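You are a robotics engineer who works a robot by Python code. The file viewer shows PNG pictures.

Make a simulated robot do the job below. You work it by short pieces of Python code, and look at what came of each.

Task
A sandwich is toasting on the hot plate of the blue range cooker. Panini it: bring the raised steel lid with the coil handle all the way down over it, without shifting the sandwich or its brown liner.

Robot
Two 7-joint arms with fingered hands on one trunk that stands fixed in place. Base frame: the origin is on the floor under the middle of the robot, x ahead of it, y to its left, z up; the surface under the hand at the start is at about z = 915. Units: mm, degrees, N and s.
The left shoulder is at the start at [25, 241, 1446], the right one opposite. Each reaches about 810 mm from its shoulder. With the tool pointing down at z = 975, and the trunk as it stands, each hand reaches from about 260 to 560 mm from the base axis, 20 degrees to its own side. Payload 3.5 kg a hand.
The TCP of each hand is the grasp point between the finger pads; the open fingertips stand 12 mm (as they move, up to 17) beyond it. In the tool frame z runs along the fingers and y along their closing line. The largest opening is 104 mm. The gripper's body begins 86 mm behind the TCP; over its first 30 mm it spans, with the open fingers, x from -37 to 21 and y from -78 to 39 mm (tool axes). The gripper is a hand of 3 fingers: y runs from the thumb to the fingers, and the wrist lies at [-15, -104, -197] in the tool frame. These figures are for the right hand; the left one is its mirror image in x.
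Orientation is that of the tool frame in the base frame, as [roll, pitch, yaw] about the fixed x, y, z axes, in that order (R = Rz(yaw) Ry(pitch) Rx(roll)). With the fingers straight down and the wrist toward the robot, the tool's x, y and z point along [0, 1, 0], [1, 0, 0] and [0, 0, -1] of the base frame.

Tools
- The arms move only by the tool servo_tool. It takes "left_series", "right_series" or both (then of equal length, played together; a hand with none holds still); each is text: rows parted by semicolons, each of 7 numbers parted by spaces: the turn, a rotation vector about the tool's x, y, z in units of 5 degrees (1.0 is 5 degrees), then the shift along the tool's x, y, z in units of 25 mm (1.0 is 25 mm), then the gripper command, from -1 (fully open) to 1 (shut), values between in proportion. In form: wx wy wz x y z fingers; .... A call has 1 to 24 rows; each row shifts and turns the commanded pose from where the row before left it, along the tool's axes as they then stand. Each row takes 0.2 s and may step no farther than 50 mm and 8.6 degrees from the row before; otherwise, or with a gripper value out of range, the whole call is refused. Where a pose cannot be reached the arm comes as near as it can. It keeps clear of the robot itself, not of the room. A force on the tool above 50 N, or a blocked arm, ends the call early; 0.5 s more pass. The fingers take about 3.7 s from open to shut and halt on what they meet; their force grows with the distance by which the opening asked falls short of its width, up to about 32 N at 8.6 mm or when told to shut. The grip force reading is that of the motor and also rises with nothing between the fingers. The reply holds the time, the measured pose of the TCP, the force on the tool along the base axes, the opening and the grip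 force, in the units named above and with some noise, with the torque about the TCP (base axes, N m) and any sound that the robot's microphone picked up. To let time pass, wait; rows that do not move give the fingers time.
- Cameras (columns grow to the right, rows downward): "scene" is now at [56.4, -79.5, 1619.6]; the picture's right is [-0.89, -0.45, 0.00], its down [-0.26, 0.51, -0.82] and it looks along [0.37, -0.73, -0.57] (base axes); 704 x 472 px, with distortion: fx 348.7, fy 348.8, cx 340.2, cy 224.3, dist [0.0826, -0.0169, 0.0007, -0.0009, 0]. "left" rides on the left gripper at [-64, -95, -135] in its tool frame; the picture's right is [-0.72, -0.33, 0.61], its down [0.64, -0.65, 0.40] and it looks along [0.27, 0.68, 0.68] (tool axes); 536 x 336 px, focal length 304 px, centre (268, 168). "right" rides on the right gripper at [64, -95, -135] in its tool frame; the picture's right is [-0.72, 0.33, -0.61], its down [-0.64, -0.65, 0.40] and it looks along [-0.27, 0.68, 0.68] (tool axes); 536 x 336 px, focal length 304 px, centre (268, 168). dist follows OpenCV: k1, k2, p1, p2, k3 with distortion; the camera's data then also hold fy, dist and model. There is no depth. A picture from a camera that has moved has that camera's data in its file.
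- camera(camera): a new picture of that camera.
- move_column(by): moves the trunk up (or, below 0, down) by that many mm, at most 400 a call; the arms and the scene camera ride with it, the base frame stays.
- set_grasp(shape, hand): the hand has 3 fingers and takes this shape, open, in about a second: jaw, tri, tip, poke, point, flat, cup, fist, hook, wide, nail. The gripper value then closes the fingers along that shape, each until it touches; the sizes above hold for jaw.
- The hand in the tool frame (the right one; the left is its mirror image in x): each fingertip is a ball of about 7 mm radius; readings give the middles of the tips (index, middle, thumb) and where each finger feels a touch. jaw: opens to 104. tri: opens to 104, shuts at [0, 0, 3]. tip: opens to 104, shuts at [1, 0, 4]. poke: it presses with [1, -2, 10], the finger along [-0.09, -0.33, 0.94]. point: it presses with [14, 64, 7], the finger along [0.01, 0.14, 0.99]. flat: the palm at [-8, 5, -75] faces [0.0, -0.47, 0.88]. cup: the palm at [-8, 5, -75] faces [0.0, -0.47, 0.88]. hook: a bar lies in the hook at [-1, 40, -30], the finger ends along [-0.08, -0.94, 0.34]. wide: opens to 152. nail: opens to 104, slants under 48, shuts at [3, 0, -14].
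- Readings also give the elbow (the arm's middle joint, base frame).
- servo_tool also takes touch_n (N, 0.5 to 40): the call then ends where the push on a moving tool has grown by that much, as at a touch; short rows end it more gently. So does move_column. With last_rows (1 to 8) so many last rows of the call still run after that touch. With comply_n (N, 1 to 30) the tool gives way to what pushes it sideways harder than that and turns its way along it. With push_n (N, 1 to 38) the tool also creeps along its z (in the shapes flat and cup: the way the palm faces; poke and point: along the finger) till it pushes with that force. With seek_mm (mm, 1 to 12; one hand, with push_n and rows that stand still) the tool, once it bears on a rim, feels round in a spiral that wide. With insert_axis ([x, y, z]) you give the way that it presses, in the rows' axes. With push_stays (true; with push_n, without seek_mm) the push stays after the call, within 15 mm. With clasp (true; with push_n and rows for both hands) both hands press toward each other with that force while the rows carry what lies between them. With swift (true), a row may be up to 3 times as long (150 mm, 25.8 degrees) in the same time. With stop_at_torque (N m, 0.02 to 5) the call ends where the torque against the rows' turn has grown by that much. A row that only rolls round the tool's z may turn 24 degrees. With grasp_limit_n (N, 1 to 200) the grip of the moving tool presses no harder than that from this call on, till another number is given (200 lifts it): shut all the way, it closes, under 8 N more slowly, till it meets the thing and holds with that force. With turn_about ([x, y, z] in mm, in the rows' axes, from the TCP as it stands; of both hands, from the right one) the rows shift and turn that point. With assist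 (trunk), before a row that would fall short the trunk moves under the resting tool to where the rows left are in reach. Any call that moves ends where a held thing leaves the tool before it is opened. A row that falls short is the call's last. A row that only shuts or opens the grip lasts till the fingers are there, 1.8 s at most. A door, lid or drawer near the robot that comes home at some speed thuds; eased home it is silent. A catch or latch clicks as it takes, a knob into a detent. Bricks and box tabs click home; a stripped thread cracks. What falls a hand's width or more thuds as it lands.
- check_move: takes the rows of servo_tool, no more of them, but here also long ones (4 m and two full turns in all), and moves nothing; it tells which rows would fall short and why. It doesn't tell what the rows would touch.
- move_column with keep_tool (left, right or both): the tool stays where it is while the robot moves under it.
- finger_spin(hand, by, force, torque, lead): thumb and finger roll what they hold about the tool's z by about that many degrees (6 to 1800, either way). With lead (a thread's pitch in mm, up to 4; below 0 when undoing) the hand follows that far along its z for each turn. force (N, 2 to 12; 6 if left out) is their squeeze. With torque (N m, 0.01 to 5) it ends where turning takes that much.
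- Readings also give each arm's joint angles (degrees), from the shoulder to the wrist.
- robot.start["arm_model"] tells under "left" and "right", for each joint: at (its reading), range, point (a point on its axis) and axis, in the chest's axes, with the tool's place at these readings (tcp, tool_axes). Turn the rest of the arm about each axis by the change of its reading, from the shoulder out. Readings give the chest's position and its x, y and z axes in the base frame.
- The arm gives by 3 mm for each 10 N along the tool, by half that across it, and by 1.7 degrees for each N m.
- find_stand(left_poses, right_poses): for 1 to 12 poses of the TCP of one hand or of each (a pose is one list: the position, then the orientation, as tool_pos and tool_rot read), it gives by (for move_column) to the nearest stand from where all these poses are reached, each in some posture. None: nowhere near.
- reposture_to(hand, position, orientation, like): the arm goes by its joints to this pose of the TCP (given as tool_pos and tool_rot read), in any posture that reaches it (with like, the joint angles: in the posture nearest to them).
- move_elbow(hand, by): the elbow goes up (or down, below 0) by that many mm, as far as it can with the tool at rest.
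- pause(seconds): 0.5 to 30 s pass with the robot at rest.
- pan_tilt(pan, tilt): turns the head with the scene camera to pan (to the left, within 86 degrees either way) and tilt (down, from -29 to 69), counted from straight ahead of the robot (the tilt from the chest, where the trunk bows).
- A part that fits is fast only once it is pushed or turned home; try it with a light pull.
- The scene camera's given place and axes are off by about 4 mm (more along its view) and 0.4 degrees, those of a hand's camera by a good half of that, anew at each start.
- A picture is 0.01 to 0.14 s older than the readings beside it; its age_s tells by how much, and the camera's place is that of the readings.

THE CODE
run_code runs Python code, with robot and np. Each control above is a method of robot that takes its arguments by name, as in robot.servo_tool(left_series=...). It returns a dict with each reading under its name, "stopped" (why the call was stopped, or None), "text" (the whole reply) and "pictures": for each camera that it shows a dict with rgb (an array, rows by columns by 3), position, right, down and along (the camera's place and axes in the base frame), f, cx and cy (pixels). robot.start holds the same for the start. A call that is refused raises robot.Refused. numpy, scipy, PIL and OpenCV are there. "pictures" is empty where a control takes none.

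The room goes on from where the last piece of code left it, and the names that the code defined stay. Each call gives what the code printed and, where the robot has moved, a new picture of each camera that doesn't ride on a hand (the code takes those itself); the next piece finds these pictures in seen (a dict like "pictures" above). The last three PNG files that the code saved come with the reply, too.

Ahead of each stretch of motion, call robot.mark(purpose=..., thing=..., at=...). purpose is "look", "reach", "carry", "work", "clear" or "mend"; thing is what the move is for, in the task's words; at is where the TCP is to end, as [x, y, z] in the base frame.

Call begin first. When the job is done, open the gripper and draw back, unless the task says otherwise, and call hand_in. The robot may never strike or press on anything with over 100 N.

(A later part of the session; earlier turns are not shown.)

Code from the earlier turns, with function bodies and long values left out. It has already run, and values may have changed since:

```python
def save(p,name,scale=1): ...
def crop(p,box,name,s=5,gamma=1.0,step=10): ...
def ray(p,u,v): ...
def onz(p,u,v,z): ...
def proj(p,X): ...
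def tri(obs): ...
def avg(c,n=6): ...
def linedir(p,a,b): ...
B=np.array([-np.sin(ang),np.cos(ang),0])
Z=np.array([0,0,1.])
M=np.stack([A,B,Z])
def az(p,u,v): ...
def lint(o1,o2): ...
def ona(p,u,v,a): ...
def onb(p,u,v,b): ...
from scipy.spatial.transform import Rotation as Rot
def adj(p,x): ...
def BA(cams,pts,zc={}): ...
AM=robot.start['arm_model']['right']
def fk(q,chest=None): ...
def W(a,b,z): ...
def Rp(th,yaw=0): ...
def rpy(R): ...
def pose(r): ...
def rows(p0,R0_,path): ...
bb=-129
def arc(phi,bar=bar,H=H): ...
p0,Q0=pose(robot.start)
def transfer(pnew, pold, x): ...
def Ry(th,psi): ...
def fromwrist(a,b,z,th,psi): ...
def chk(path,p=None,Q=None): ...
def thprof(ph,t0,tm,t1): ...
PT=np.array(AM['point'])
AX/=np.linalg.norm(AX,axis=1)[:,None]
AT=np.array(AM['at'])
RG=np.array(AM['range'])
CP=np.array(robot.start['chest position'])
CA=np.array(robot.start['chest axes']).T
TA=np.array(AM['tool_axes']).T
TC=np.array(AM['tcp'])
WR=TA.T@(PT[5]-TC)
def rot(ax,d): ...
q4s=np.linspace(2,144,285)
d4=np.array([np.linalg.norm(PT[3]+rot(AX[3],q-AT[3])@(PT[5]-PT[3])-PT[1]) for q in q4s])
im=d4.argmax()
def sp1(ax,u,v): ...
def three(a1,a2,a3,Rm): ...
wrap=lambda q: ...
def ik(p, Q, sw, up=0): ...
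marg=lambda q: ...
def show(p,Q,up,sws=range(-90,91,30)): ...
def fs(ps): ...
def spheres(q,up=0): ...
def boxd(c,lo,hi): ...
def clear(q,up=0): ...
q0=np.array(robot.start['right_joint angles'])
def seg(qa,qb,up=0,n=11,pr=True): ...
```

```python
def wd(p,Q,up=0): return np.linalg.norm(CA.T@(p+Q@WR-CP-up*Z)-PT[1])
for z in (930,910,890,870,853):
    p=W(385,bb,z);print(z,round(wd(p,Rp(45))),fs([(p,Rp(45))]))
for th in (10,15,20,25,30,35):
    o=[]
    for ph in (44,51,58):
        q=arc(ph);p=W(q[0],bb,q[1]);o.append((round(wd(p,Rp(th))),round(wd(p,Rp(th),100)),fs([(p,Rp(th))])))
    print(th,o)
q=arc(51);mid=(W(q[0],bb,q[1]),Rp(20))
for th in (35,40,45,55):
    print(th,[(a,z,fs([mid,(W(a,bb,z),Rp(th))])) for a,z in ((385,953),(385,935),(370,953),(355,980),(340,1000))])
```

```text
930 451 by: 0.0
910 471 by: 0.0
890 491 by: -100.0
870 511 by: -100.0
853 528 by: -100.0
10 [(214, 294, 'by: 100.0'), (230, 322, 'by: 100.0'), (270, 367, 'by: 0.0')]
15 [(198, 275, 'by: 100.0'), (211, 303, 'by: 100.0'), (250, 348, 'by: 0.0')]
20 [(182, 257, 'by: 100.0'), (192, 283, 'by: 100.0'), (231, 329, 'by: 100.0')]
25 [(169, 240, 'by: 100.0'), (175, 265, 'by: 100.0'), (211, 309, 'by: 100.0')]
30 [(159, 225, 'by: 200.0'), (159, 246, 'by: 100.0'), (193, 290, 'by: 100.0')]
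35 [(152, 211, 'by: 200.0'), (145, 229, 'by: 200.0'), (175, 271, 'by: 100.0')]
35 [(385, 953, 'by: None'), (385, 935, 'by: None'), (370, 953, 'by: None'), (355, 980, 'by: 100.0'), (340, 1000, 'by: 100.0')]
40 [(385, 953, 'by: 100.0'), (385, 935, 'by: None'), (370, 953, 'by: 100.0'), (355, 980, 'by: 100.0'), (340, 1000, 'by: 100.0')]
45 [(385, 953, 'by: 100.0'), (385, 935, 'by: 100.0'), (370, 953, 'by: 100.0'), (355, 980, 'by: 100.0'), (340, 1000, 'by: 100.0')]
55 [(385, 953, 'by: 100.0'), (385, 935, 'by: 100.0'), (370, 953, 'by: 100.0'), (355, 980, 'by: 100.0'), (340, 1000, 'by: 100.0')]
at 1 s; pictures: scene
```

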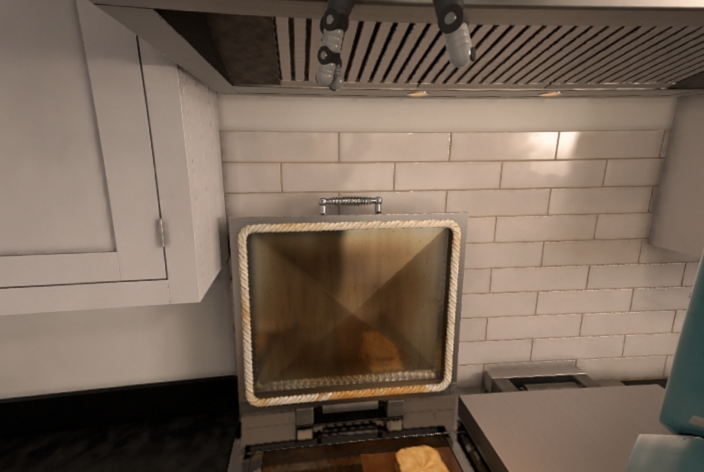

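```python
from scipy.optimize import minimize
def fk(q,chest=None):
    Rr=np.eye(3);t=np.zeros(3);ps=[]
    for i in range(7):
        ps.append(Rr@PT[i]+t);Ri=rot(AX[i],q[i]-AT[i]);t=Rr@(PT[i]-Ri@PT[i])+t;Rr=Rr@Ri
    cp=CP if chest is None else chest
    return CA@(Rr@TC+t)+cp,CA@Rr@TA,np.array(ps)@CA.T+cp
def trunkclear(q):
    c,r,p=spheres(q);c=c[:9]@M;return (boxd(c,[-150,-290,900],[150,290,1540])-r[:9]).min()
def cost(q1,q2,pr=False):
    s1=seg(q0,q1,n=7,pr=pr);s2=seg(q1,q2,n=11,pr=pr)
    P_=np.array([p for c,p in s1+s2]);L=np.linalg.norm(np.diff(P_,axis=0),axis=1).sum()
    J=np.linalg.norm(q1-q0)+np.linalg.norm(q2-q1)
    pen=sum(max(0,12*i-c[0])**2 for i,(c,p) in enumerate(s1))+sum(max(0,110-c[0])**2 for c,p in s2)
    pen+=sum(max(0,100-c[2])**2+max(0,90-c[3])**2 for c,p in s1+s2)+sum(max(0,80-c[1])**2 for c,p in s2)
    pen+=max(0,35-q1[5])**2*10+max(0,12-marg(q1))**2*10
    if pr: print(L,J,pen)
    return L+J+pen*.3
import time;t=time.time()
for tgt,th,sw in(((770,bb,1470),40,-50),((780,bb,1560),45,-50)):
    q2=ik(W(*tgt),Rp(th),sw)[0]
    s=minimize(cost,np.array([10,90,30,115,-40,80,-110.]),args=(q2,),method='BFGS',options=dict(maxiter=40,eps=.05))
    print('q1',s.x,'q2',q2,time.time()-t);cost(s.x,q2,True);print(fk(s.x)[2]@M.T)
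```

```text
q1 [ 17.3   5.4  44.2 134.1 -36.8  34.3 -92.7] q2 [ 17.7  59.3  23.9 112.4   8.5 -70.8  36.5] 1.1591885089874268
    [  0.4 472.5 206.4 160.4] [ 403.5  -69.9 1714.9]
    [-37.4 421.5 264.4 188.5] [ 441.4  -55.2 1672.2]
    [ -3.9 385.7 270.3 185.6] [ 452.6  -36.7 1645.1]
    [ 52.6 322.8 266.8 177.8] [ 449.5  -29.7 1637.3]
    [111.6 313.9 268.9 178.8] [ 445.3  -44.2 1640.1]
    [108.5 340.1 287.9 200.9] [ 448.8  -80.6 1637.6]
    [123.3 356.7 323.6 238.7] [ 460.4 -129.5 1614.2]
    [123.3 356.7 323.6 238.7] [ 460.4 -129.5 1614.2]
    [114.  321.9 351.1 261.7] [ 507.8 -141.5 1623.8]
    [109.3 294.4 365.3 281. ] [ 556.6 -145.8 1626.8]
    [109.6 275.4 369.5 296.6] [ 604.  -143.6 1623. ]
    [115.5 238.6 373.5 313.8] [ 647.9 -136.8 1612.4]
    [127.  197.8 377.3 327.2] [ 686.1 -127.8 1595.5]
    [143.6 169.7 381.  325.1] [ 717.6 -119.2 1573.5]
    [157.4 144.6 384.6 323.3] [ 741.6 -113.5 1547.9]
    [175.7 111.9 388.1 321.9] [ 758.1 -112.5 1520.9]
    [195.6  89.2 391.5 321. ] [ 767.4 -117.5 1494.3]
    [209.3  77.8 393.  320.5] [ 770. -129. 1470.]
609.2417915045314 358.823786819731 3269.621644168992
[[ 140.5 -104.1 1446.7]
 [ 187.8 -151.4 1446.7]
 [ 212.1 -139.3 1360.4]
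 [ 296.3 -111.6 1166.6]
 [ 366.1 -118.6 1228.6]
 [ 461.8 -138.7 1390.7]
 [ 463.  -127.2 1444.5]]
q1 [ 123.   140.6 -140.7  122.2   53.5   75.8 -165.7] q2 [ 53.4  69.1  -1.4  99.5  20.3 -80.   31.8] 3.62131929397583
    [  0.4 472.5 206.4 160.4] [ 403.5  -69.9 1714.9]
    [  4.7 453.7 240.9 215.5] [ 399.3 -120.5 1670.2]
    [-24.8 440.  254.5 249.6] [ 390.3 -162.3 1629.3]
    [ 50.7 408.9 272.8 276.4] [ 385.9 -193.6 1600.8]
    [155.2 382.9 308.3 309.2] [ 399.1 -224.2 1578. ]
    [216.5 378.6 364.  355.5] [ 436.5 -250.4 1537.8]
    [282.9 353.6 391.5 395.7] [ 489.2 -240.2 1465.4]
    [282.9 353.6 391.5 395.7] [ 489.2 -240.2 1465.4]
    [262.1 317.8 390.2 372.8] [ 542.2 -194.7 1500. ]
    [223.8 274.5 387.9 370.4] [ 593.4 -150.4 1524. ]
    [194.9 241.1 385.2 374. ] [ 641.1 -113.3 1545.2]
    [170.4 204.3 382.9 368.8] [ 682.4  -85.2 1569.3]
    [150.1 176.4 381.5 356. ] [ 715.   -66.5 1596. ]
    [139.2 163.1 374.2 323.6] [ 738.4  -58.3 1620.4]
    [114.4 154.6 368.9 298. ] [ 754.8  -61.5 1634.7]
    [ 89.2 143.8 367.9 285. ] [ 766.7  -75.8 1632. ]
    [ 86.4 128.5 372.3 286.7] [ 775.7  -99.2 1607.5]
    [100.4  81.7 382.3 303.8] [ 780. -129. 1560.]
842.9783561186443 546.2628992134152 3842.6051660029075
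[[ 140.5 -104.1 1446.7]
 [ 187.8 -151.4 1446.7]
 [ 186.6 -233.9 1409.4]
 [ 208.8 -420.9 1309.7]
 [ 288.8 -382.9 1279.4]
 [ 430.9 -261.2 1250.5]
 [ 447.  -247.  1301.2]]
at 1 s; pictures: none, as the robot has not moved
```

```python
def jac(q,up=0):
    Rr=np.eye(3);t=np.zeros(3);ps=[];ax=[]
    for i in range(7):
        ps.append(Rr@PT[i]+t);ax.append(Rr@AX[i]);Ri=rot(AX[i],q[i]-AT[i]);t=Rr@(PT[i]-Ri@PT[i])+t;Rr=Rr@Ri
    p=Rr@TC+t;ax=np.array(ax);ps=np.array(ps)
    return CA@p+CP+up*Z,CA@Rr@TA,np.r_[CA@np.cross(ax,p-ps).T/300,CA@ax.T]
def dls(q,p,Q,up=0,it=4):
    for _ in range(it):
        a,b,J=jac(q,up);e=np.r_[(p-a)/300,Rot.from_matrix(Q@b.T).as_rotvec()]
        q=q+np.degrees(J.T@np.linalg.solve(J@J.T+1e-3*np.eye(6),e))
    return q
def leg1(x,n=8):
    out=[]
    for t in np.linspace(0,1,n+1)[1:]:
        c0=M@p0;c1=c0+[-25,-25,-90];c2=x[:3]
        out.append((W(*((1-t)**2*c0+2*t*(1-t)*c1+t*t*c2)),Rot.from_rotvec(np.radians(M.T@x[3:6])*t).as_matrix()@Q0))
    return out
def cost2(x,pr=False):
    q=q0;qs=[q0]
    for p,Q in leg1(x): q=dls(q,p,Q,it=3);qs.append(q)
    s=ik(W(x[6],bb,x[7]),Rp(x[8]),x[9])
    if s is None: return 1e6
    q2=s[0];s1=[clear(k) for k in qs]
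    if pr:
        for (c,p),k in zip(s1,qs): print('  ',c,p,np.round(k))
        print('q2',q2)
    s2=seg(q,q2,n=11,pr=pr)
    P_=np.array([p for c,p in s1+s2]+[[860,bb,1480]]);L=np.linalg.norm(np.diff(P_,axis=0),axis=1).sum()
    J=np.linalg.norm(np.diff(qs+[q2,np.array([62,53,-8,70,12,-50,20])],axis=0),axis=1).sum()
    pen=sum(max(0,12*i-c[0])**2 for i,(c,p) in enumerate(s1))+sum(max(0,130-c[0])**2 for c,p in s2)
    pen+=sum(max(0,100-c[2])**2+max(0,100-c[3])**2 for c,p in s1+s2)+sum(max(0,110-c[1])**2 for c,p in s2)
    pen+=sum(max(0,35-k[5])**2*10+max(0,8-marg(k))**2*10 for k in qs)+max(0,12-marg(q2))**2*10+max(0,q2[1]-62)**2*10
    if pr: print(L,J,pen)
    return L+J+pen*.3+.5*np.linalg.norm(x[3:6])
t=time.time()
for x0 in ([500,-130,1450,0,-40,0,730,1470,40,-55],[480,-130,1500,40,-30,20,730,1470,35,-55]):
    s=minimize(cost2,np.array(x0,float),method='BFGS',options=dict(maxiter=60,eps=.05))
    print(s.x,s.fun,time.time()-t);cost2(s.x,True)
```

```text
[ 642.9   67.5 1523.8   32.1  -43.   -24.8  773.  1460.    -3.5  -62.9] 1460.0048115340223 9.725525856018066
   [  0.4 472.5 206.4 160.4] [ 403.5  -69.9 1714.9] [  16.  139.   40.   77.  -47.  105. -160.]
   [  8.8 466.5 177.7 165.9] [ 402.2  -74.2 1692.3] [  24.  134.   39.   91.  -51.   99. -152.]
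   [ 16.5 453.3 155.2 168.8] [ 409.5  -71.6 1669.3] [  30.  129.   36.  103.  -58.   93. -145.]
   [ 27.6 432.5 141.8 168.2] [ 425.9  -63.2 1645.9] [  35.  124.   33.  114.  -66.   88. -137.]
   [ 44.9 403.8 140.8 151.5] [ 451.2  -48.8 1622.2] [  37.  119.   28.  123.  -77.   83. -129.]
   [ 70.1 367.2 155.9 127.3] [ 485.6  -28.6 1598.1] [  37.  115.   22.  132.  -92.   78. -120.]
   [ 98.3 322.7 178.8 108.1] [ 529.    -2.4 1573.7] [  31.  113.   16.  137. -112.   73. -108.]
   [127.7 270.2 208.5 119. ] [ 581.4   29.6 1548.9] [  16.  114.   14.  136. -135.   69.  -93.]
   [129.7 209.9 259.8 157.7] [ 642.9   67.5 1523.8] [  -8.  118.   19.  128. -156.   68.  -75.]
q2 [  7.9  34.7  28.6 102.6 -84.8 -22.6 100. ]
    [129.7 209.9 259.8 157.7] [ 642.9   67.5 1523.8]
    [165.2 196.4 281.9 159.4] [ 642.3   80.2 1511.5]
    [142.1 191.2 305.5 183. ] [ 639.6   89.7 1515.7]
    [128.4 190.8 330.  236.6] [ 640.5   89.8 1532.4]
    [143.1 192.1 354.8 271.1] [ 648.4   77.  1554.1]
    [150.  192.6 379.2 301.8] [ 664.    51.4 1572. ]
    [153.6 188.8 395.9 327.5] [ 685.7   16.3 1579.1]
    [186.7 176.2 410.5 352.2] [ 710.5  -23.3 1571.5]
    [191.9 140.3 422.4 367.9] [ 735.   -62.7 1548.5]
    [205.2 119.2 421.8 400. ] [ 756.5  -98.6 1511. ]
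    [243.2 109.4 417.9 431.1] [ 773. -129. 1460.]
814.6477775810359 568.9562316668996 156.15201434994103
[ 407.8  -93.7 1500.3   10.7  -46.7   37.2  634.  1431.2   43.4  -54.4] 13319.246033853764 19.04345393180847
   [  0.4 472.5 206.4 160.4] [ 403.5  -69.9 1714.9] [  16.  139.   40.   77.  -47.  105. -160.]
   [ 14.9 474.6 181.  160.9] [ 398.6  -76.7 1692. ] [  22.  133.   41.   89.  -49.  101. -159.]
   [ 34.1 476.7 160.6 157.4] [ 394.8  -81.7 1667.8] [  28.  126.   41.  100.  -53.   97. -160.]
   [ 57.3 478.4 147.7 155.1] [ 392.8  -85.8 1642.6] [  33.  118.   41.  110.  -56.   95. -160.]
   [ 82.7 479.7 143.5 153.9] [ 392.4  -89.1 1616.3] [  39.  109.   40.  119.  -60.   95. -161.]
   [109.9 462.3 148.8 155. ] [ 393.8  -91.6 1589. ] [  44.   98.   40.  127.  -64.   97. -162.]
   [132.3 425.  163.6 161.1] [ 396.8  -93.1 1560.5] [  49.   85.   42.  135.  -68.  104. -165.]
   [153.7 393.  186.8 172.6] [ 401.4  -93.9 1531. ] [  52.   70.   47.  141.  -70.  112. -169.]
   [180.  377.7 212.8 189.3] [ 407.8  -93.7 1500.3] [  51.   56.   56.  146.  -70.  120. -177.]
q2 [  2.3  49.   38.2 143.9   8.5 -92.4  35.1]
    [180.  377.7 212.8 189.3] [ 407.8  -93.7 1500.3]
    [171.2 382.2 164.7 132.9] [ 336.5  -42.8 1524.4]
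    [165.3 387.7 115.3 100.1] [ 261.1  -30.1 1566.8]
    [162.6 394.1  75.  110.2] [ 212.  -53. 1630.]
    [142.9 401.4  99.3 146.1] [ 213.6  -95.7 1702.4]
    [ 95.6 409.7 178.4 169.2] [ 272.6 -137.1 1761. ]
    [ 55.5 418.8 235.4 191.7] [ 374.  -161.  1781.3]
    [-12.  378.8 256.8 223.9] [ 487.6 -163.1 1749. ]
    [ 49.4 307.9 264.2 260.7] [ 581.  -150.  1666.9]
    [144.  244.2 272.1 264.1] [ 632.1 -134.6 1552.8]
    [237.  211.3 280.3 268.9] [ 634.  -129.  1431.2]
1485.446989031252 562.7444617869322 37469.1017454082
at 1 s; pictures: none, as the robot has not moved
```

```python
def c3(y):
    x=np.r_[y[0],y[1],y[2:]];return cost2(x)+0.03*(y[1]+100)**2
t=time.time()
for x0 in ([660,-90,1500,32,-43,-25,780,1460,10,-60],[600,-100,1520,50,-50,-10,780,1460,10,-60],[680,-100,1480,50,-50,-30,780,1460,20,-60]):
    s=minimize(c3,np.array(x0,float),method='BFGS',options=dict(maxiter=50,eps=.05))
    print(s.x,s.fun,time.time()-t);cost2(s.x,True)
    print(chk([(p,Q,0) for p,Q in leg1(s.x,16)]))
```

```text
[ 677.2 -105.4 1492.6   26.3  -41.7  -34.3  771.2 1491.9   -6.   -89.4] 1496.0279287804851 10.200557231903076
   [  0.4 472.5 206.4 160.4] [ 403.5  -69.9 1714.9] [  16.  139.   40.   77.  -47.  105. -160.]
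   [  7.9 464.8 177.8 168. ] [ 402.8  -76.9 1691.8] [  24.  134.   38.   91.  -52.  100. -152.]
   [ 15.2 448.8 157.9 178.3] [ 411.7  -82.5 1667.4] [  31.  129.   35.  102.  -58.   96. -144.]
   [ 28.3 423.9 150.1 180.3] [ 430.7  -87.5 1641.5] [  37.  123.   31.  113.  -67.   93. -138.]
   [ 50.7 390.2 157.4 178.5] [ 459.8  -92.  1614.4] [  44.  116.   25.  123.  -79.   92. -132.]
   [ 78.6 347.6 181.9 175.5] [ 499.   -96.1 1586. ] [  53.  103.   15.  131.  -95.   96. -128.]
   [102.4 296.3 217.9 183.9] [ 548.1  -99.3 1555.5] [  25.   82.   42.  136. -118.  106. -134.]
   [132.3 236.7 258.4 214.8] [ 607.7 -102.8 1525.1] [  20.   67.   41.  137. -139.  100. -143.]
   [182.2 169.6 316.7 267.8] [ 677.2 -105.4 1492.6] [  14.   56.   37.  130. -156.   83. -148.]
q2 [  22.9   20.4   39.7  103.1 -100.8   -1.2  100.3]
    [182.2 169.6 316.7 267.8] [ 677.2 -105.4 1492.6]
    [186.9 162.5 335.1 254.6] [ 679.9  -66.4 1504.9]
    [165.  157.2 353.2 267.9] [ 679.   -41.3 1527.6]
    [153.2 152.9 370.9 308.4] [ 678.9  -33.8 1554. ]
    [166.6 149.3 388.1 335.3] [ 683.5  -43.1 1576. ]
    [147.4 146.5 397.9 355.2] [ 694.5  -63.5 1586.8]
    [158.6 144.5 404.7 369.2] [ 710.8  -87.3 1583.4]
    [196.7 142.5 410.9 382.6] [ 729.4 -107.3 1567.2]
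    [194.7 138.9 407.6 395.3] [ 747.1 -119.8 1543.1]
    [198.8 118.9 403.4 407.1] [ 761.2 -125.6 1516.9]
    [213.  108.5 398.6 418.1] [ 771.2 -129.1 1492. ]
765.8787307910263 649.7846031918377 164.85017921679278
every row is in reach
[ 666.9  -69.1 1527.5   32.4  -46.2  -26.3  772.6 1463.7   -3.2  -90. ] 1547.4900123093976 18.361026287078857
   [  0.4 472.5 206.4 160.4] [ 403.5  -69.9 1714.9] [  16.  139.   40.   77.  -47.  105. -160.]
   [  9.  466.1 177.4 167.8] [ 402.6  -76.4 1692.4] [  24.  134.   38.   91.  -52.   99. -152.]
   [ 16.1 452.  157.1 176.7] [ 411.   -80.2 1669.5] [  31.  128.   36.  103.  -59.   94. -145.]
   [ 26.4 429.6 148.4 185.9] [ 429.2  -82.4 1646.5] [  38.  121.   32.  114.  -68.   91. -139.]
   [ 43.8 398.7 153.9 183.3] [ 457.2  -83.  1623.1] [  44.  113.   26.  124.  -80.   90. -133.]
   [ 69.5 359.2 175.5 177.5] [ 495.   -81.9 1599.6] [  52.  100.   18.  132.  -96.   94. -130.]
   [ 99.  310.7 214.  180.3] [ 542.3  -79.9 1574.2] [  48.   74.   25.  137. -120.  107. -140.]
   [126.7 254.2 252.7 200.9] [ 599.8  -75.  1551.8] [  37.   58.   31.  137. -142.  100. -153.]
   [157.2 188.6 307.4 244.3] [ 666.9  -69.1 1527.5] [  28.   47.   32.  131. -156.   81. -160.]
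q2 [  21.    18.2   40.8  103.1 -101.4   -0.7  100.5]
    [157.2 188.6 307.4 244.3] [ 666.9  -69.1 1527.5]
    [157.8 184.7 326.  229.8] [ 665.4  -33.3 1540.8]
    [155.  180.5 343.3 244.1] [ 661.7  -13.  1561.8]
    [145.5 174.8 362.7 287. ] [ 661.2  -10.9 1584.2]
    [147.9 165.1 380.8 310.1] [ 667.8  -25.  1600.2]
    [135.5 159.1 391.1 342.2] [ 682.7  -49.2 1603.6]
    [154.1 152.6 399.  358.8] [ 703.7  -75.8 1591.5]
    [195.9 145.2 405.6 375.8] [ 726.6  -98.  1566.1]
    [204.  136.7 403.1 393. ] [ 747.2 -112.7 1532.6]
    [218.1 119.2 400.3 410.3] [ 762.7 -121.4 1497.2]
    [239.3 110.  397.1 427.7] [ 772.6 -129.2 1463.8]
769.9407609179807 656.0602949272671 205.81058083847321
every row is in reach
[ 688.8  -70.2 1532.9   57.9  -31.4  -25.8  770.5 1472.8   -4.1  -90.1] 1602.7822641350708 27.443249464035034
   [  0.4 472.5 206.4 160.4] [ 403.5  -69.9 1714.9] [  16.  139.   40.   77.  -47.  105. -160.]
   [  6.2 466.1 184.5 173.1] [ 403.   -76.4 1692.5] [  25.  132.   38.   91.  -51.   98. -150.]
   [ 11.1 451.2 171.2 187.8] [ 412.4  -80.2 1669.9] [  33.  124.   35.  103.  -58.   93. -142.]
   [ 22.5 427.  169.  205.2] [ 432.3  -82.5 1647.2] [  42.  114.   30.  114.  -68.   90. -135.]
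   [ 44.4 393.5 179.6 210.8] [ 462.7  -83.2 1624.5] [  52.  100.   24.  123.  -82.   93. -129.]
   [ 72.3 350.4 204.4 211.5] [ 503.5  -82.4 1601.6] [  59.   74.   26.  129. -103.  109. -131.]
   [101.5 297.9 244.  218.2] [ 554.8  -79.9 1578.8] [  49.   56.   38.  132. -122.  110. -143.]
   [132.2 235.7 298.3 240.4] [ 616.5  -75.8 1555.9] [  41.   43.   43.  130. -135.   96. -155.]
   [164.2 163.8 366.9 281.7] [ 688.8  -70.2 1532.9] [  37.   32.   44.  121. -142.   76. -164.]
q2 [ 21.6  18.6  40.6 103.6 -74.8  -0.7  73.9]
    [164.2 163.8 366.9 281.7] [ 688.8  -70.2 1532.9]
    [161.2 169.7 366.2 281.3] [ 678.1  -44.6 1557.2]
    [160.1 174.2 382.2 304.7] [ 667.9  -34.7 1582.5]
    [160.6 168.1 389.9 309.7] [ 662.9  -40.3 1603.7]
    [136.1 163.7 395.3 329. ] [ 666.4  -57.5 1615.6]
    [133.7 162.6 400.4 365.8] [ 678.9  -80.3 1614.9]
    [156.8 164.4 400.  378.9] [ 698.3 -102.2 1600.6]
    [177.3 158.5 399.5 390.4] [ 720.6 -118.2 1574.9]
    [189.  144.1 398.9 399.8] [ 741.6 -126.7 1542.1]
    [206.8 120.9 398.1 412.2] [ 758.5 -129.  1506.9]
    [230.9 111.2 397.2 423.4] [ 770.6 -129.3 1472.7]
771.9790473827203 615.4395291444467 510.89573704915256
every row is in reach
at 1 s; pictures: scene
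```

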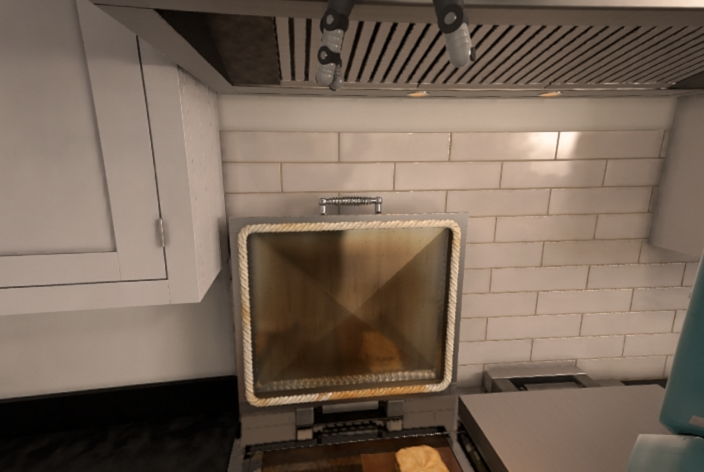

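```python
from math import comb
def bez(cs,t): n=len(cs)-1;return sum(comb(n,i)*(1-t)**(n-i)*t**i*np.array(c,float) for i,c in enumerate(cs))
G=lambda w:1-2*w/104
c0=M@p0;cs=[c0,c0+[-45,-25,-60],[440,-110,1540],[655,-110,1485]]
path=[]
for u in np.linspace(0,1,17)[1:]:
    t=u*(1+.6*u*(1-u))
    path.append((W(*bez(cs,t)),Rot.from_rotvec(np.radians(M.T@np.array([26,-42,-28.]))*t**1.1).as_matrix()@Q0,G(46)))
q=q0
for p,Q,g in path:
    q=dls(q,p,Q);print(*clear(q),np.round(q))
ok=chk(path);print(ok)
def st(r):
    p,Q=pose(r);z=M@Q[:,2]
    print('stopped',r['stopped'],'t',r['t'],'TCP',M@p,'th %.1f'%np.degrees(np.arctan2(-z[2],z[0])),'x',np.round(M@Q[:,0],3).tolist(),'\n F',M@np.array(r['right_contact_force']),'T',np.round(M@np.array(r['right_moment']),2).tolist(),'w',r['right_grip_width'],r['right_grip_force'],'\n q',r['right_joint angles'],'elbow',M@np.array(r['right_elbow']),'chest',r['chest position'],r['right_fingertips'])
    for k in r:
        if k not in robot.start: print(' ',k,r[k])
if ok.startswith('every'):
    robot.mark(purpose='reach',thing='coil handle of the steel lid',at=list(map(float,path[-1][0])))
    r=robot.servo_tool(right_series=rows(p0,Q0,path));st(r)
    R1=avg('right');save(R1,'a.png',2)
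```

```text
[  9.6 474.5 189.5 163. ] [ 396.8  -75.6 1702.7] [  20.  137.   40.   84.  -48.  103. -156.]
[ 17.6 473.8 172.  166.3] [ 392.7  -80.3 1688.4] [  25.  134.   39.   92.  -50.  101. -151.]
[ 26.2 469.6 156.4 171.3] [ 392.2  -84.9 1672.2] [  29.  130.   37.   99.  -53.   99. -147.]
[ 35.5 461.5 144.  177.6] [ 395.8  -89.2 1654.6] [  34.  127.   36.  106.  -57.   97. -143.]
[ 45.8 449.6 136.1 185.1] [ 403.7  -93.2 1636. ] [  38.  123.   33.  113.  -62.   96. -139.]
[ 57.7 434.  134.  193.8] [ 416.   -96.8 1616.8] [  43.  117.   31.  120.  -68.   96. -135.]
[ 71.6 414.8 138.5 194.7] [ 432.5  -99.9 1597.6] [  48.  111.   27.  127.  -75.   97. -132.]
[ 87.7 392.5 149.8 194.4] [ 452.9 -102.6 1578.8] [  54.  102.   22.  132.  -84.  101. -130.]
[106.  367.6 167.1 195.5] [ 476.5 -104.8 1561. ] [  61.   87.   18.  137.  -96.  113. -132.]
[121.1 340.9 189.5 199.1] [ 502.8 -106.6 1544.5] [  59.   68.   25.  140. -113.  126. -141.]
[132.5 313.1 215.3 206.7] [ 530.7 -107.9 1529.7] [  49.   61.   33.  142. -125.  124. -151.]
[143.1 285.2 235.6 217.7] [ 559.2 -108.9 1516.7] [  40.   55.   39.  142. -135.  119. -158.]
[155.3 258.3 256.2 231.2] [ 587.1 -109.5 1505.8] [  34.   49.   41.  141. -142.  111. -164.]
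[168.  233.2 276.7 245.9] [ 613.2 -109.8 1496.9] [  30.   45.   42.  139. -147.  103. -167.]
[180.2 211.2 295.5 260.1] [ 636.3 -110.  1490. ] [  28.   42.   42.  137. -151.   96. -170.]
[190.6 193.3 311.2 272.4] [ 655. -110. 1485.] [  27.   40.   42.  134. -154.   91. -171.]
every row is in reach
stopped None t 5.0 TCP [ 655.4 -110.5 1484.5] th 42.2 x [-0.276, 0.961, 0.017] 
 F [0.4 0.2 0.2] T [-0.04, -0.01, 0.02] w 46.8 0.0 
 q [4.7, 54.8, 47.4, 134.3, -148.0, 79.4, -152.4] elbow [ 390.5 -314.9 1290.5] chest [4.9, -0.0, 1448.0] [[5.7, 30.2, 4.7], [-11.5, 29.9, 2.6], [-0.6, -30.6, 3.0]]
  right joints allow a turn about the tool's z of [50.0, -20.0]
at 5 s; pictures: scene, a.png
```

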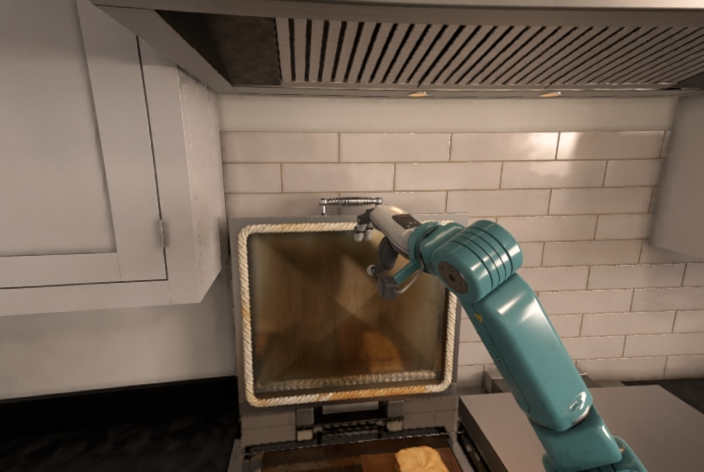

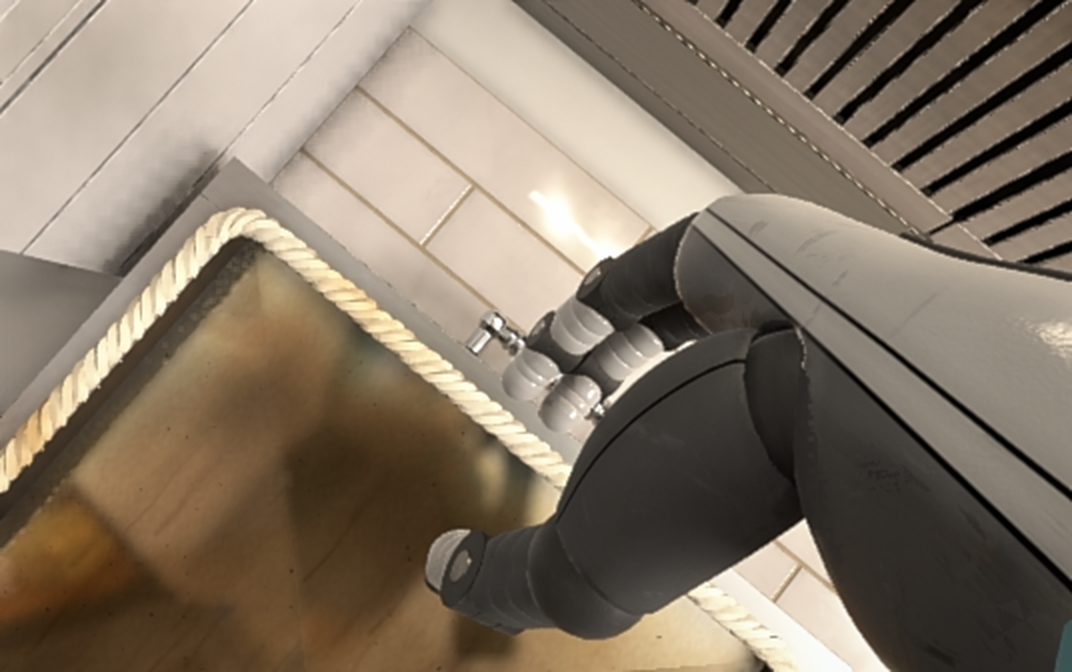

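```python
q1=np.array(r['right_joint angles'])
for a,z in((770,1475),(800,1475)):
  for th in (10,20,30):
    for sw in (-45,-60,-80):
        q2=ik(W(a,bb,z),Rp(th),sw)[0];o=seg(q1,q2,n=31,pr=False)
        P_=np.array([p for c,p in o]);d=P_[-1]-P_[0];d/=np.linalg.norm(d);v=P_-P_[0]
        print(a,th,sw,np.round(q2),'clear',np.min([c for c,p in o],0)[:2],'dev %.0f L %.0f zmin %.0f'%(np.linalg.norm(v-np.outer(v@d,d),axis=1).max(),np.linalg.norm(np.diff(P_,axis=0),axis=1).sum(),P_[:,2].min()))
crop(R1,(90,60,320,230),'a.png',6)
```

```text
770 10 -45 [  0.  51.  26. 112. -37. -41.  69.] clear [113.8 104.8] dev 162 L 556 zmin 1475
770 10 -60 [  8.  40.  29. 112. -31. -34.  52.] clear [109.6 104.8] dev 161 L 576 zmin 1475
770 10 -80 [ 19.  27.  36. 112. -14. -27.  20.] clear [102.4 104.8] dev 170 L 639 zmin 1475
770 20 -45 [  3.  55.  27. 115. -17. -50.  55.] clear [84.7 95. ] dev 187 L 659 zmin 1475
770 20 -60 [ 12.  44.  29. 115. -13. -47.  38.] clear [80.3 95. ] dev 192 L 690 zmin 1475
770 20 -80 [ 22.  30.  35. 115.  -6. -44.  13.] clear [63.3 95. ] dev 205 L 744 zmin 1475
770 30 -45 [  8.  59.  27. 115.  -2. -61.  46.] clear [57.6 85.9] dev 215 L 747 zmin 1475
770 30 -60 [ 17.  48.  28. 115.  -2. -60.  31.] clear [42.9 85.9] dev 224 L 782 zmin 1475
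770 30 -80 [ 28.  34.  33. 115.  -2. -60.  11.] clear [30.4 85.9] dev 237 L 829 zmin 1475
800 10 -45 [  6.  53.  22. 104. -40. -38.  73.] clear [115.9  74.8] dev 165 L 541 zmin 1475
800 10 -60 [ 13.  42.  27. 104. -34. -30.  56.] clear [111.2  74.8] dev 162 L 557 zmin 1475
800 10 -80 [ 22.  29.  34. 104. -16. -23.  23.] clear [102.5  74.8] dev 170 L 623 zmin 1475
800 20 -45 [  8.  56.  23. 107. -18. -46.  56.] clear [86.3 65. ] dev 189 L 645 zmin 1475
800 20 -60 [ 16.  46.  27. 107. -14. -43.  39.] clear [81. 65.] dev 193 L 675 zmin 1475
800 20 -80 [ 26.  32.  33. 107.  -6. -40.  14.] clear [67.5 65. ] dev 205 L 730 zmin 1475
800 30 -45 [ 13.  60.  22. 107.  -2. -56.  46.] clear [58.9 55.9] dev 216 L 734 zmin 1475
800 30 -60 [ 21.  49.  25. 107.  -2. -55.  31.] clear [48.4 55.9] dev 223 L 767 zmin 1475
800 30 -80 [ 31.  36.  31. 107.  -2. -55.  11.] clear [34.7 55.9] dev 236 L 814 zmin 1475
at 5 s; pictures: a.png
```

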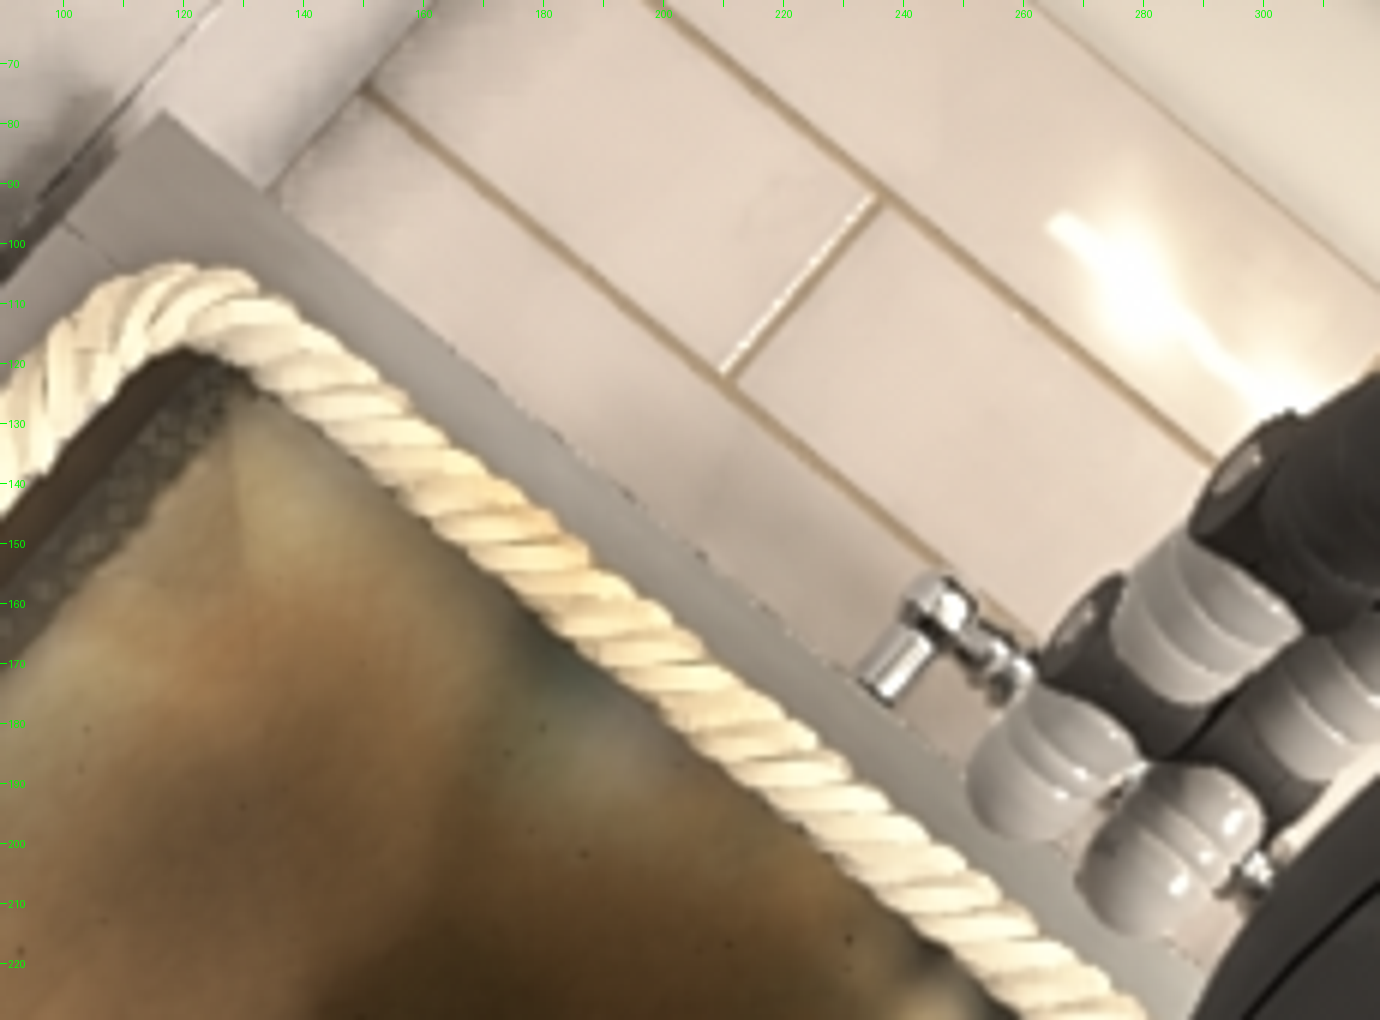

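```python
p2,Q2=W(780,bb,1470),Rp(6);q2=ik(p2,Q2,-55)[0]
o=seg(q1,q2,n=31,pr=False);print(q2,np.min([c for c,p in o],0))
robot.mark(purpose='reach',thing='coil handle of the steel lid',at=list(map(float,p2)))
r=robot.reposture_to(hand='right',position=list(map(float,p2)),orientation=list(map(float,rpy(Q2))),like=list(map(float,q2)));st(r)
R2=avg('right');save(R2,'a.png',2)
```

```text
[  6.2  43.1  26.7 107.5 -46.9 -31.3  70.1] [127.5  98.9 312.  241.3]
Traceback (most recent call last):
  File "code19", line 5, in <module>
    r=robot.reposture_to(hand='right',position=list(map(float,p2)),orientation=list(map(float,rpy(Q2))),like=list(map(float,q2)));st(r)
Refused: it found no way there; nothing moved
at 5 s; pictures: scene
```

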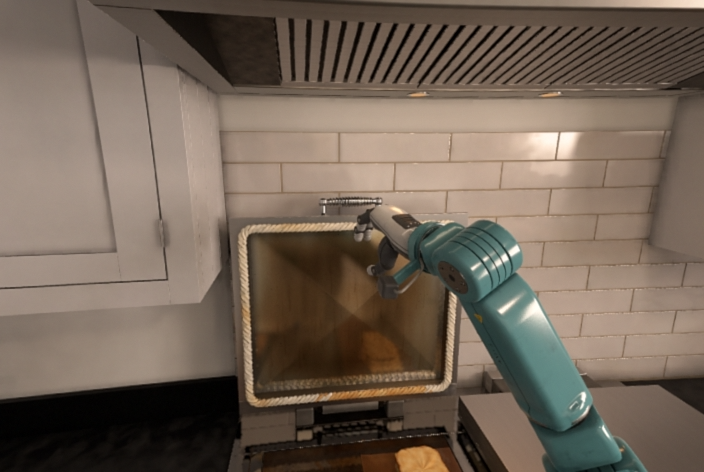

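```python
def ev(q2):
    o=seg(q1,q2,n=31,pr=False)
    P_=np.array([p for c,p in o]);d=P_[-1]-P_[0];n=np.linalg.norm(d);d/=n;v=P_-P_[0]
    return np.min([c for c,p in o],0)[:2],np.linalg.norm(v-np.outer(np.clip(v@d,0,n),d),axis=1).max(),np.linalg.norm(np.diff(P_,axis=0),axis=1).sum(),P_[:,2].min()
seg(q1,q2)
for a,z in((790,1470),):
  for th in (-15,-10,-5,0):
    for sw in (-25,-45,-65):
        k=ik(W(a,bb,z),Rp(th),sw)[0];print(a,th,sw,np.round(k),*[np.round(v) for v in ev(k)])
```

```text
[192.4 193.2 312.  273.6] [ 655.3 -109.4 1483.5]
    [193.5 200.7 324.6 246.5] [ 642.8  -48.3 1495. ]
    [180.7 213.3 323.8 244.1] [ 622.    -6.3 1519.8]
    [160.4 220.7 348.4 256.9] [ 604.3   11.3 1553.6]
    [163.6 223.5 372.5 245. ] [ 599.3    5.2 1587.6]
    [132.2 225.2 387.1 283.6] [ 611.9  -18.3 1611.5]
    [131.2 223.7 399.4 327.3] [ 640.4  -50.  1617.5]
    [156.8 211.1 406.4 343.8] [ 678.3  -80.6 1602.8]
    [165.1 163.9 413.3 363.4] [ 717.8 -104.4 1569.8]
    [190.7 129.3 419.9 386.7] [ 752.7 -119.9 1523.7]
    [227.6  98.9 421.7 398.8] [ 780. -129. 1470.]
790 -15 -25 [  5.  61.   3.  88. -90. -58. 128.] [158.  81.] 151.0 404.0 1470.0
790 -15 -45 [   8.   48.   15.   88. -106.  -43.  131.] [159.  81.] 125.0 346.0 1470.0
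790 -15 -65 [  15.   35.   26.   88. -129.  -31.  142.] [160.  81.] 104.0 306.0 1470.0
790 -10 -25 [  1.  62.   7.  93. -82. -54. 121.] [155.  86.] 154.0 421.0 1470.0
790 -10 -45 [  6.  48.  17.  93. -95. -39. 121.] [157.  86.] 129.0 365.0 1470.0
790 -10 -65 [  13.   35.   27.   93. -114.  -25.  128.] [160.  86.] 106.0 313.0 1470.0
790 -5 -25 [ -2.  63.  11.  97. -73. -52. 114.] [150.  91.] 160.0 443.0 1470.0
790 -5 -45 [  5.  49.  19.  97. -82. -36. 109.] [152.  91.] 137.0 395.0 1470.0
790 -5 -65 [ 12.  35.  28.  97. -94. -21. 108.] [156.  91.] 115.0 346.0 1470.0
790 0 -25 [ -5.  64.  14. 101. -63. -50. 106.] [143.  95.] 168.0 470.0 1470.0
790 0 -45 [  4.  49.  21. 101. -68. -35.  96.] [143.  95.] 149.0 437.0 1470.0
790 0 -65 [ 12.  36.  29. 101. -69. -21.  84.] [145.  95.] 132.0 412.0 1470.0
at 5 s; pictures: none, as the robot has not moved
```

```python
for a,z,th,sw in ((780,1470,-5,-65),(760,1470,-8,-72),(730,1470,-8,-72)):
    p2,Q2=W(a,bb,z),Rp(th);q2=ik(p2,Q2,sw)[0];e=ev(q2);print(q2,e)
    if e[0][0]<120 or e[0][1]<80: continue
    robot.mark(purpose='reach',thing='coil handle of the steel lid',at=list(map(float,p2)))
    try:
        r=robot.reposture_to(hand='right',position=list(map(float,p2)),orientation=list(map(float,rpy(Q2))),like=list(map(float,q2)));st(r)
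        R2=avg('right');save(R2,'a.png',2);break
    except robot.Refused as ex: print(ex)
```

```text
[ 10.8  34.6  28.7 100.2 -90.6 -21.  104.6] (array([156.4, 100.8]), np.float64(116.1804407608224), np.float64(349.3926511343319), np.float64(1470.0319184436567))
it found no way there; nothing moved
[  11.2   28.2   32.7  103.1 -106.5  -16.8  115.4] (array([162.7, 117.7]), np.float64(102.47718428457367), np.float64(304.91961844435866), np.float64(1470.0419463910257))
it found no way there; nothing moved
[  7.   25.4  34.2 110.8 -96.7 -16.4 104.8] (array([165. , 147.7]), np.float64(107.7805432063449), np.float64(314.50033294810976), np.float64(1470.0355381603547))
it found no way there; nothing moved
at 5 s; pictures: scene
```

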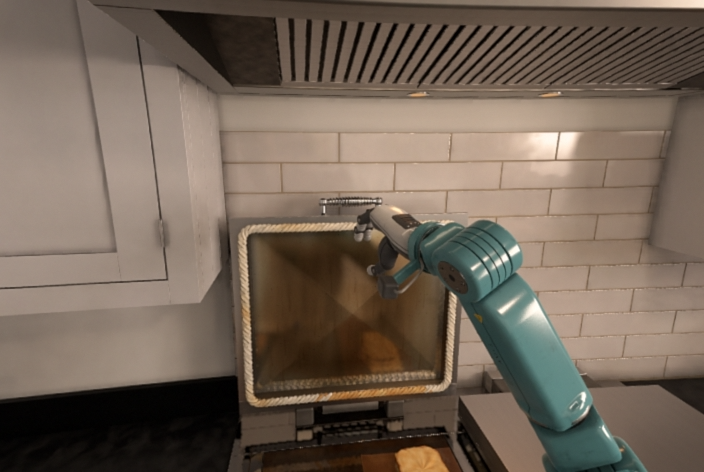

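```python
p1,Q1=pose(r)
def testtail(up=100):
    t=[(W(850,bb,1560-up),Rp(25),0)]
    for ph in (0,12,24,36,46,56,66,76,84):
        q=arc(ph);t.append((W(q[0],bb,q[1]-up),Rp(thprof(ph,48,19,47)),0))
    return t
p2,Q2=W(780,bb,1470),Rp(-5)
for sw in (-35,-45,-55,-65):
    q2=ik(p2,Q2,sw)[0]
    path=[(*fk(q1+(q2-q1)*t)[:2],0) for t in np.linspace(0,1,15)[1:]]
    print(sw,np.round(q2),chk(path+testtail(),p1,Q1))
print([ (sw,np.round(ik(p1,Q1,sw)[1])) for sw in (-40,-45,-50)])
```

```text
-35 [ -1.  55.  17. 100. -76. -45. 110.] every row is in reach
-45 [  3.  48.  21. 100. -81. -37. 107.] every row is in reach
-55 [  7.  41.  25. 100. -85. -29. 105.] every row is in reach
-65 [ 11.  35.  29. 100. -91. -21. 105.] every row is in reach
[(-40, array([ -18.,   63.,   60.,  134., -146.,   71., -139.])), (-45, array([ -10.,   61.,   55.,  134., -146.,   74., -144.])), (-50, array([  -2.,   58.,   51.,  134., -147.,   77., -148.]))]
at 5 s; pictures: scene
```

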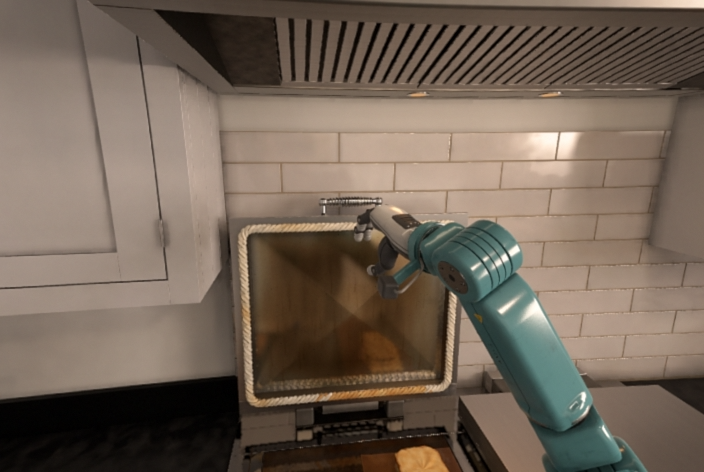

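```python
def rollpath(p2,Q2,sw,ts):
    q2=ik(p2,Q2,sw)[0];out=[];qs=[]
    for t in ts:
        q=q1+(q2-q1)*t;pt=p1+(p2-p1)*t
        for _ in range(25):
            a,b,J=jac(q);J=J[:3,:4];q[:4]+=np.degrees(J.T@np.linalg.solve(J@J.T+1e-3*np.eye(3),(pt-a)/300))*.6
        out.append((pt,fk(q)[1],G(46)));qs.append(q)
    return out,qs
for a,th in((800,5),(800,15),(810,20)):
  for sw in (-40,-55,-70):
    p2,Q2=W(a,bb,1465),Rp(th)
    path,qs=rollpath(p2,Q2,sw,np.linspace(0,1,15)[1:])
    tot=sum(np.degrees(Rot.from_matrix(x.T@y).magnitude()) for x,y in zip([Q1]+[k[1] for k in path],[k[1] for k in path]))
    print(a,th,sw,round(tot),np.min([clear(q)[0] for q in qs],0),chk(path+testtail(),p1,Q1))
    if th==15 and sw==-55:
        for q in qs: print(np.round(q),M@fk(q)[2][3],M@fk(q)[2][5])
```

```text
800 5 -40 348 [203.4  79.9 344.8 285.9] right hand would fall short: row 16, 17, 21, 22, 23, 24 (row 16: joint 5 at its end (1 is at the shoulder); short by 95.0 mm and 23.0 degrees; another posture of the arm reaches the last pose; with assist the robot looks for a place from which the rows are in reach)
800 5 -55 348 [203.   79.9 344.6 285.7] right hand would fall short: row 16, 17, 21, 22, 23, 24 (row 16: joint 5 at its end (1 is at the shoulder); short by 95.0 mm and 23.0 degrees; another posture of the arm reaches the last pose; with assist the robot looks for a place from which the rows are in reach)
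800 5 -70 347 [202.4  79.9 345.3 286.1] right hand would fall short: row 16, 17, 21, 22, 23, 24 (row 16: joint 5 at its end (1 is at the shoulder); short by 95.0 mm and 23.0 degrees; another posture of the arm reaches the last pose; with assist the robot looks for a place from which the rows are in reach)
800 15 -40 350 [203.   69.8 347.7 287.9] right hand would fall short: row 15, 16, 17, 21, 22, 23, 24 (row 15: joint 5 at its end (1 is at the shoulder); short by 3.0 mm and 1.0 degrees; another posture of the arm reaches the last pose; with assist the robot looks for a place from which the rows are in reach)
800 15 -55 350 [202.7  69.8 348.2 288.3] right hand would fall short: row 15, 16, 17, 21, 22, 23, 24 (row 15: joint 5 at its end (1 is at the shoulder); short by 3.0 mm and 1.0 degrees; another posture of the arm reaches the last pose; with assist the robot looks for a place from which the rows are in reach)
[   1.   51.   54.  129. -139.   71. -138.] [ 377.  -313.5 1274.2] [ 472.4 -218.3 1519.5]
[  -1.   48.   57.  124. -131.   63. -123.] [ 363.3 -314.  1260.7] [ 495.3 -244.  1497.3]
[  -3.   45.   58.  118. -122.   54. -108.] [ 351.7 -312.8 1249.4] [ 517.3 -260.4 1468.9]
[  -4.   42.   56.  113. -113.   46.  -94.] [ 342.7 -308.1 1238.7] [ 536.4 -265.8 1436.3]
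[  -4.   40.   52.  110. -105.   38.  -79.] [ 336.7 -300.1 1228.7] [ 551.3 -259.7 1403.8]
[ -3.  38.  48. 107. -96.  30. -64.] [ 333.8 -291.4 1221.1] [ 561.6 -244.5 1376.7]
[ -2.  37.  43. 106. -87.  21. -49.] [ 334.  -284.7 1217.2] [ 567.9 -224.7 1358.6]
[ -1.  37.  39. 105. -79.  13. -35.] [ 337.1 -280.7 1216.9] [ 571.2 -204.4 1349.8]
[ -0.  38.  35. 105. -70.   5. -20.] [ 342.6 -278.6 1219.4] [ 572.5 -185.9 1349.2]
[  1.  40.  32. 106. -61.  -4.  -5.] [ 350.  -277.4 1223.9] [ 572.9 -170.5 1355.1]
[  3.  41.  30. 106. -53. -12.  10.] [ 358.9 -276.1 1229.9] [ 573.5 -158.8 1365.9]
[  5.  43.  28. 107. -44. -20.  24.] [ 368.8 -274.5 1237.2] [ 574.9 -150.7 1380.3]
[  8.  45.  27. 107. -35. -29.  39.] [ 379.4 -272.5 1245.5] [ 577.8 -146.  1397. ]
[ 11.  46.  26. 106. -27. -37.  54.] [ 390.5 -269.9 1255.1] [ 582.5 -144.1 1415.2]
800 15 -70 349 [202.4  69.8 349.3 289.1] right hand would fall short: row 15, 16, 17, 21, 22, 23, 24 (row 15: joint 5 at its end (1 is at the shoulder); short by 3.0 mm and 1.0 degrees; another posture of the arm reaches the last pose; with assist the robot looks for a place from which the rows are in reach)
810 20 -40 352 [202.9  55.  349.6 289.1] right hand would fall short: row 15, 16, 17, 21, 22, 23, 24 (row 15: joint 5 at its end (1 is at the shoulder); short by 4.0 mm and 0.0 degrees; another posture of the arm reaches the last pose; with assist the robot looks for a place from which the rows are in reach)
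810 20 -55 351 [202.7  55.  350.1 289.6] right hand would fall short: row 15, 16, 17, 21, 22, 23, 24 (row 15: joint 5 at its end (1 is at the shoulder); short by 4.0 mm and 0.0 degrees; another posture of the arm reaches the last pose; with assist the robot looks for a place from which the rows are in reach)
810 20 -70 351 [202.5  55.  351.  290.4] right hand would fall short: row 15, 16, 17, 21, 22, 23, 24 (row 15: joint 5 at its end (1 is at the shoulder); short by 4.0 mm and 0.0 degrees; another posture of the arm reaches the last pose; with assist the robot looks for a place from which the rows are in reach)
at 5 s; pictures: scene
```

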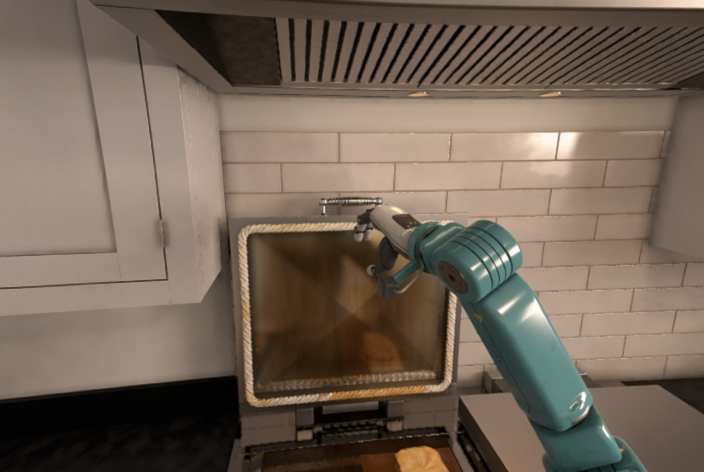

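```python
def rollpath(p2,Q2,sw,ts,k=0.5,e5=1.0,d5=0):
    q2=ik(p2,Q2,sw)[0];out=[];qs=[]
    for t in ts:
        q=q1+(q2-q1)*t;q[4]=q1[4]+(q2[4]-q1[4])*t**e5
        pt=k*(p1+(p2-p1)*t)+(1-k)*fk(q)[0]
        for _ in range(25):
            a,b,J=jac(q);J=J[:3,:4];q[:4]+=np.degrees(J.T@np.linalg.solve(J@J.T+1e-3*np.eye(3),(pt-a)/300))*.6
        out.append((pt,fk(q)[1],G(46)));qs.append(q)
    return out,qs
for th,e5 in((-5,1),(0,1),(0,2),(10,2),(10,3)):
  for k in (0,.5,.8):
    o=[]
    for sw in (-35,-55,-70):
        path,qs=rollpath(W(795,bb,1465),Rp(th),sw,np.linspace(0,1,15)[1:],k,e5)
        o.append(chk(path+testtail(),p1,Q1)[:5])
    P_=np.array([p1]+[x[0] for x in path])
    print(th,e5,k,o,round(np.linalg.norm(np.diff(P_,axis=0),axis=1).sum()),np.min([clear(q)[0] for q in qs],0)[:2])
```

```text
-5 1 0 ['every', 'every', 'every'] 327 [159.6  85.8]
-5 1 0.5 ['every', 'every', 'every'] 204 [190.1  85.8]
-5 1 0.8 ['every', 'every', 'every'] 153 [200.   85.8]
0 1 0 ['right', 'right', 'right'] 397 [150.2  90. ]
0 1 0.5 ['right', 'right', 'right'] 231 [191.1  90. ]
0 1 0.8 ['right', 'right', 'right'] 158 [199.5  90. ]
0 2 0 ['right', 'right', 'right'] 329 [153.5  90. ]
0 2 0.5 ['right', 'right', 'right'] 203 [193.3  90. ]
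0 2 0.8 ['right', 'right', 'right'] 153 [200.1  90. ]
10 2 0 ['right', 'right', 'right'] 477 [122.3  79.8]
10 2 0.5 ['right', 'right', 'right'] 260 [191.3  79.8]
10 2 0.8 ['right', 'right', 'right'] 164 [198.8  79.8]
10 3 0 ['right', 'right', 'right'] 455 [122.7  79.8]
10 3 0.5 ['right', 'right', 'right'] 250 [193.6  79.8]
10 3 0.8 ['right', 'right', 'right'] 163 [198.7  79.8]
at 5 s; pictures: scene
```

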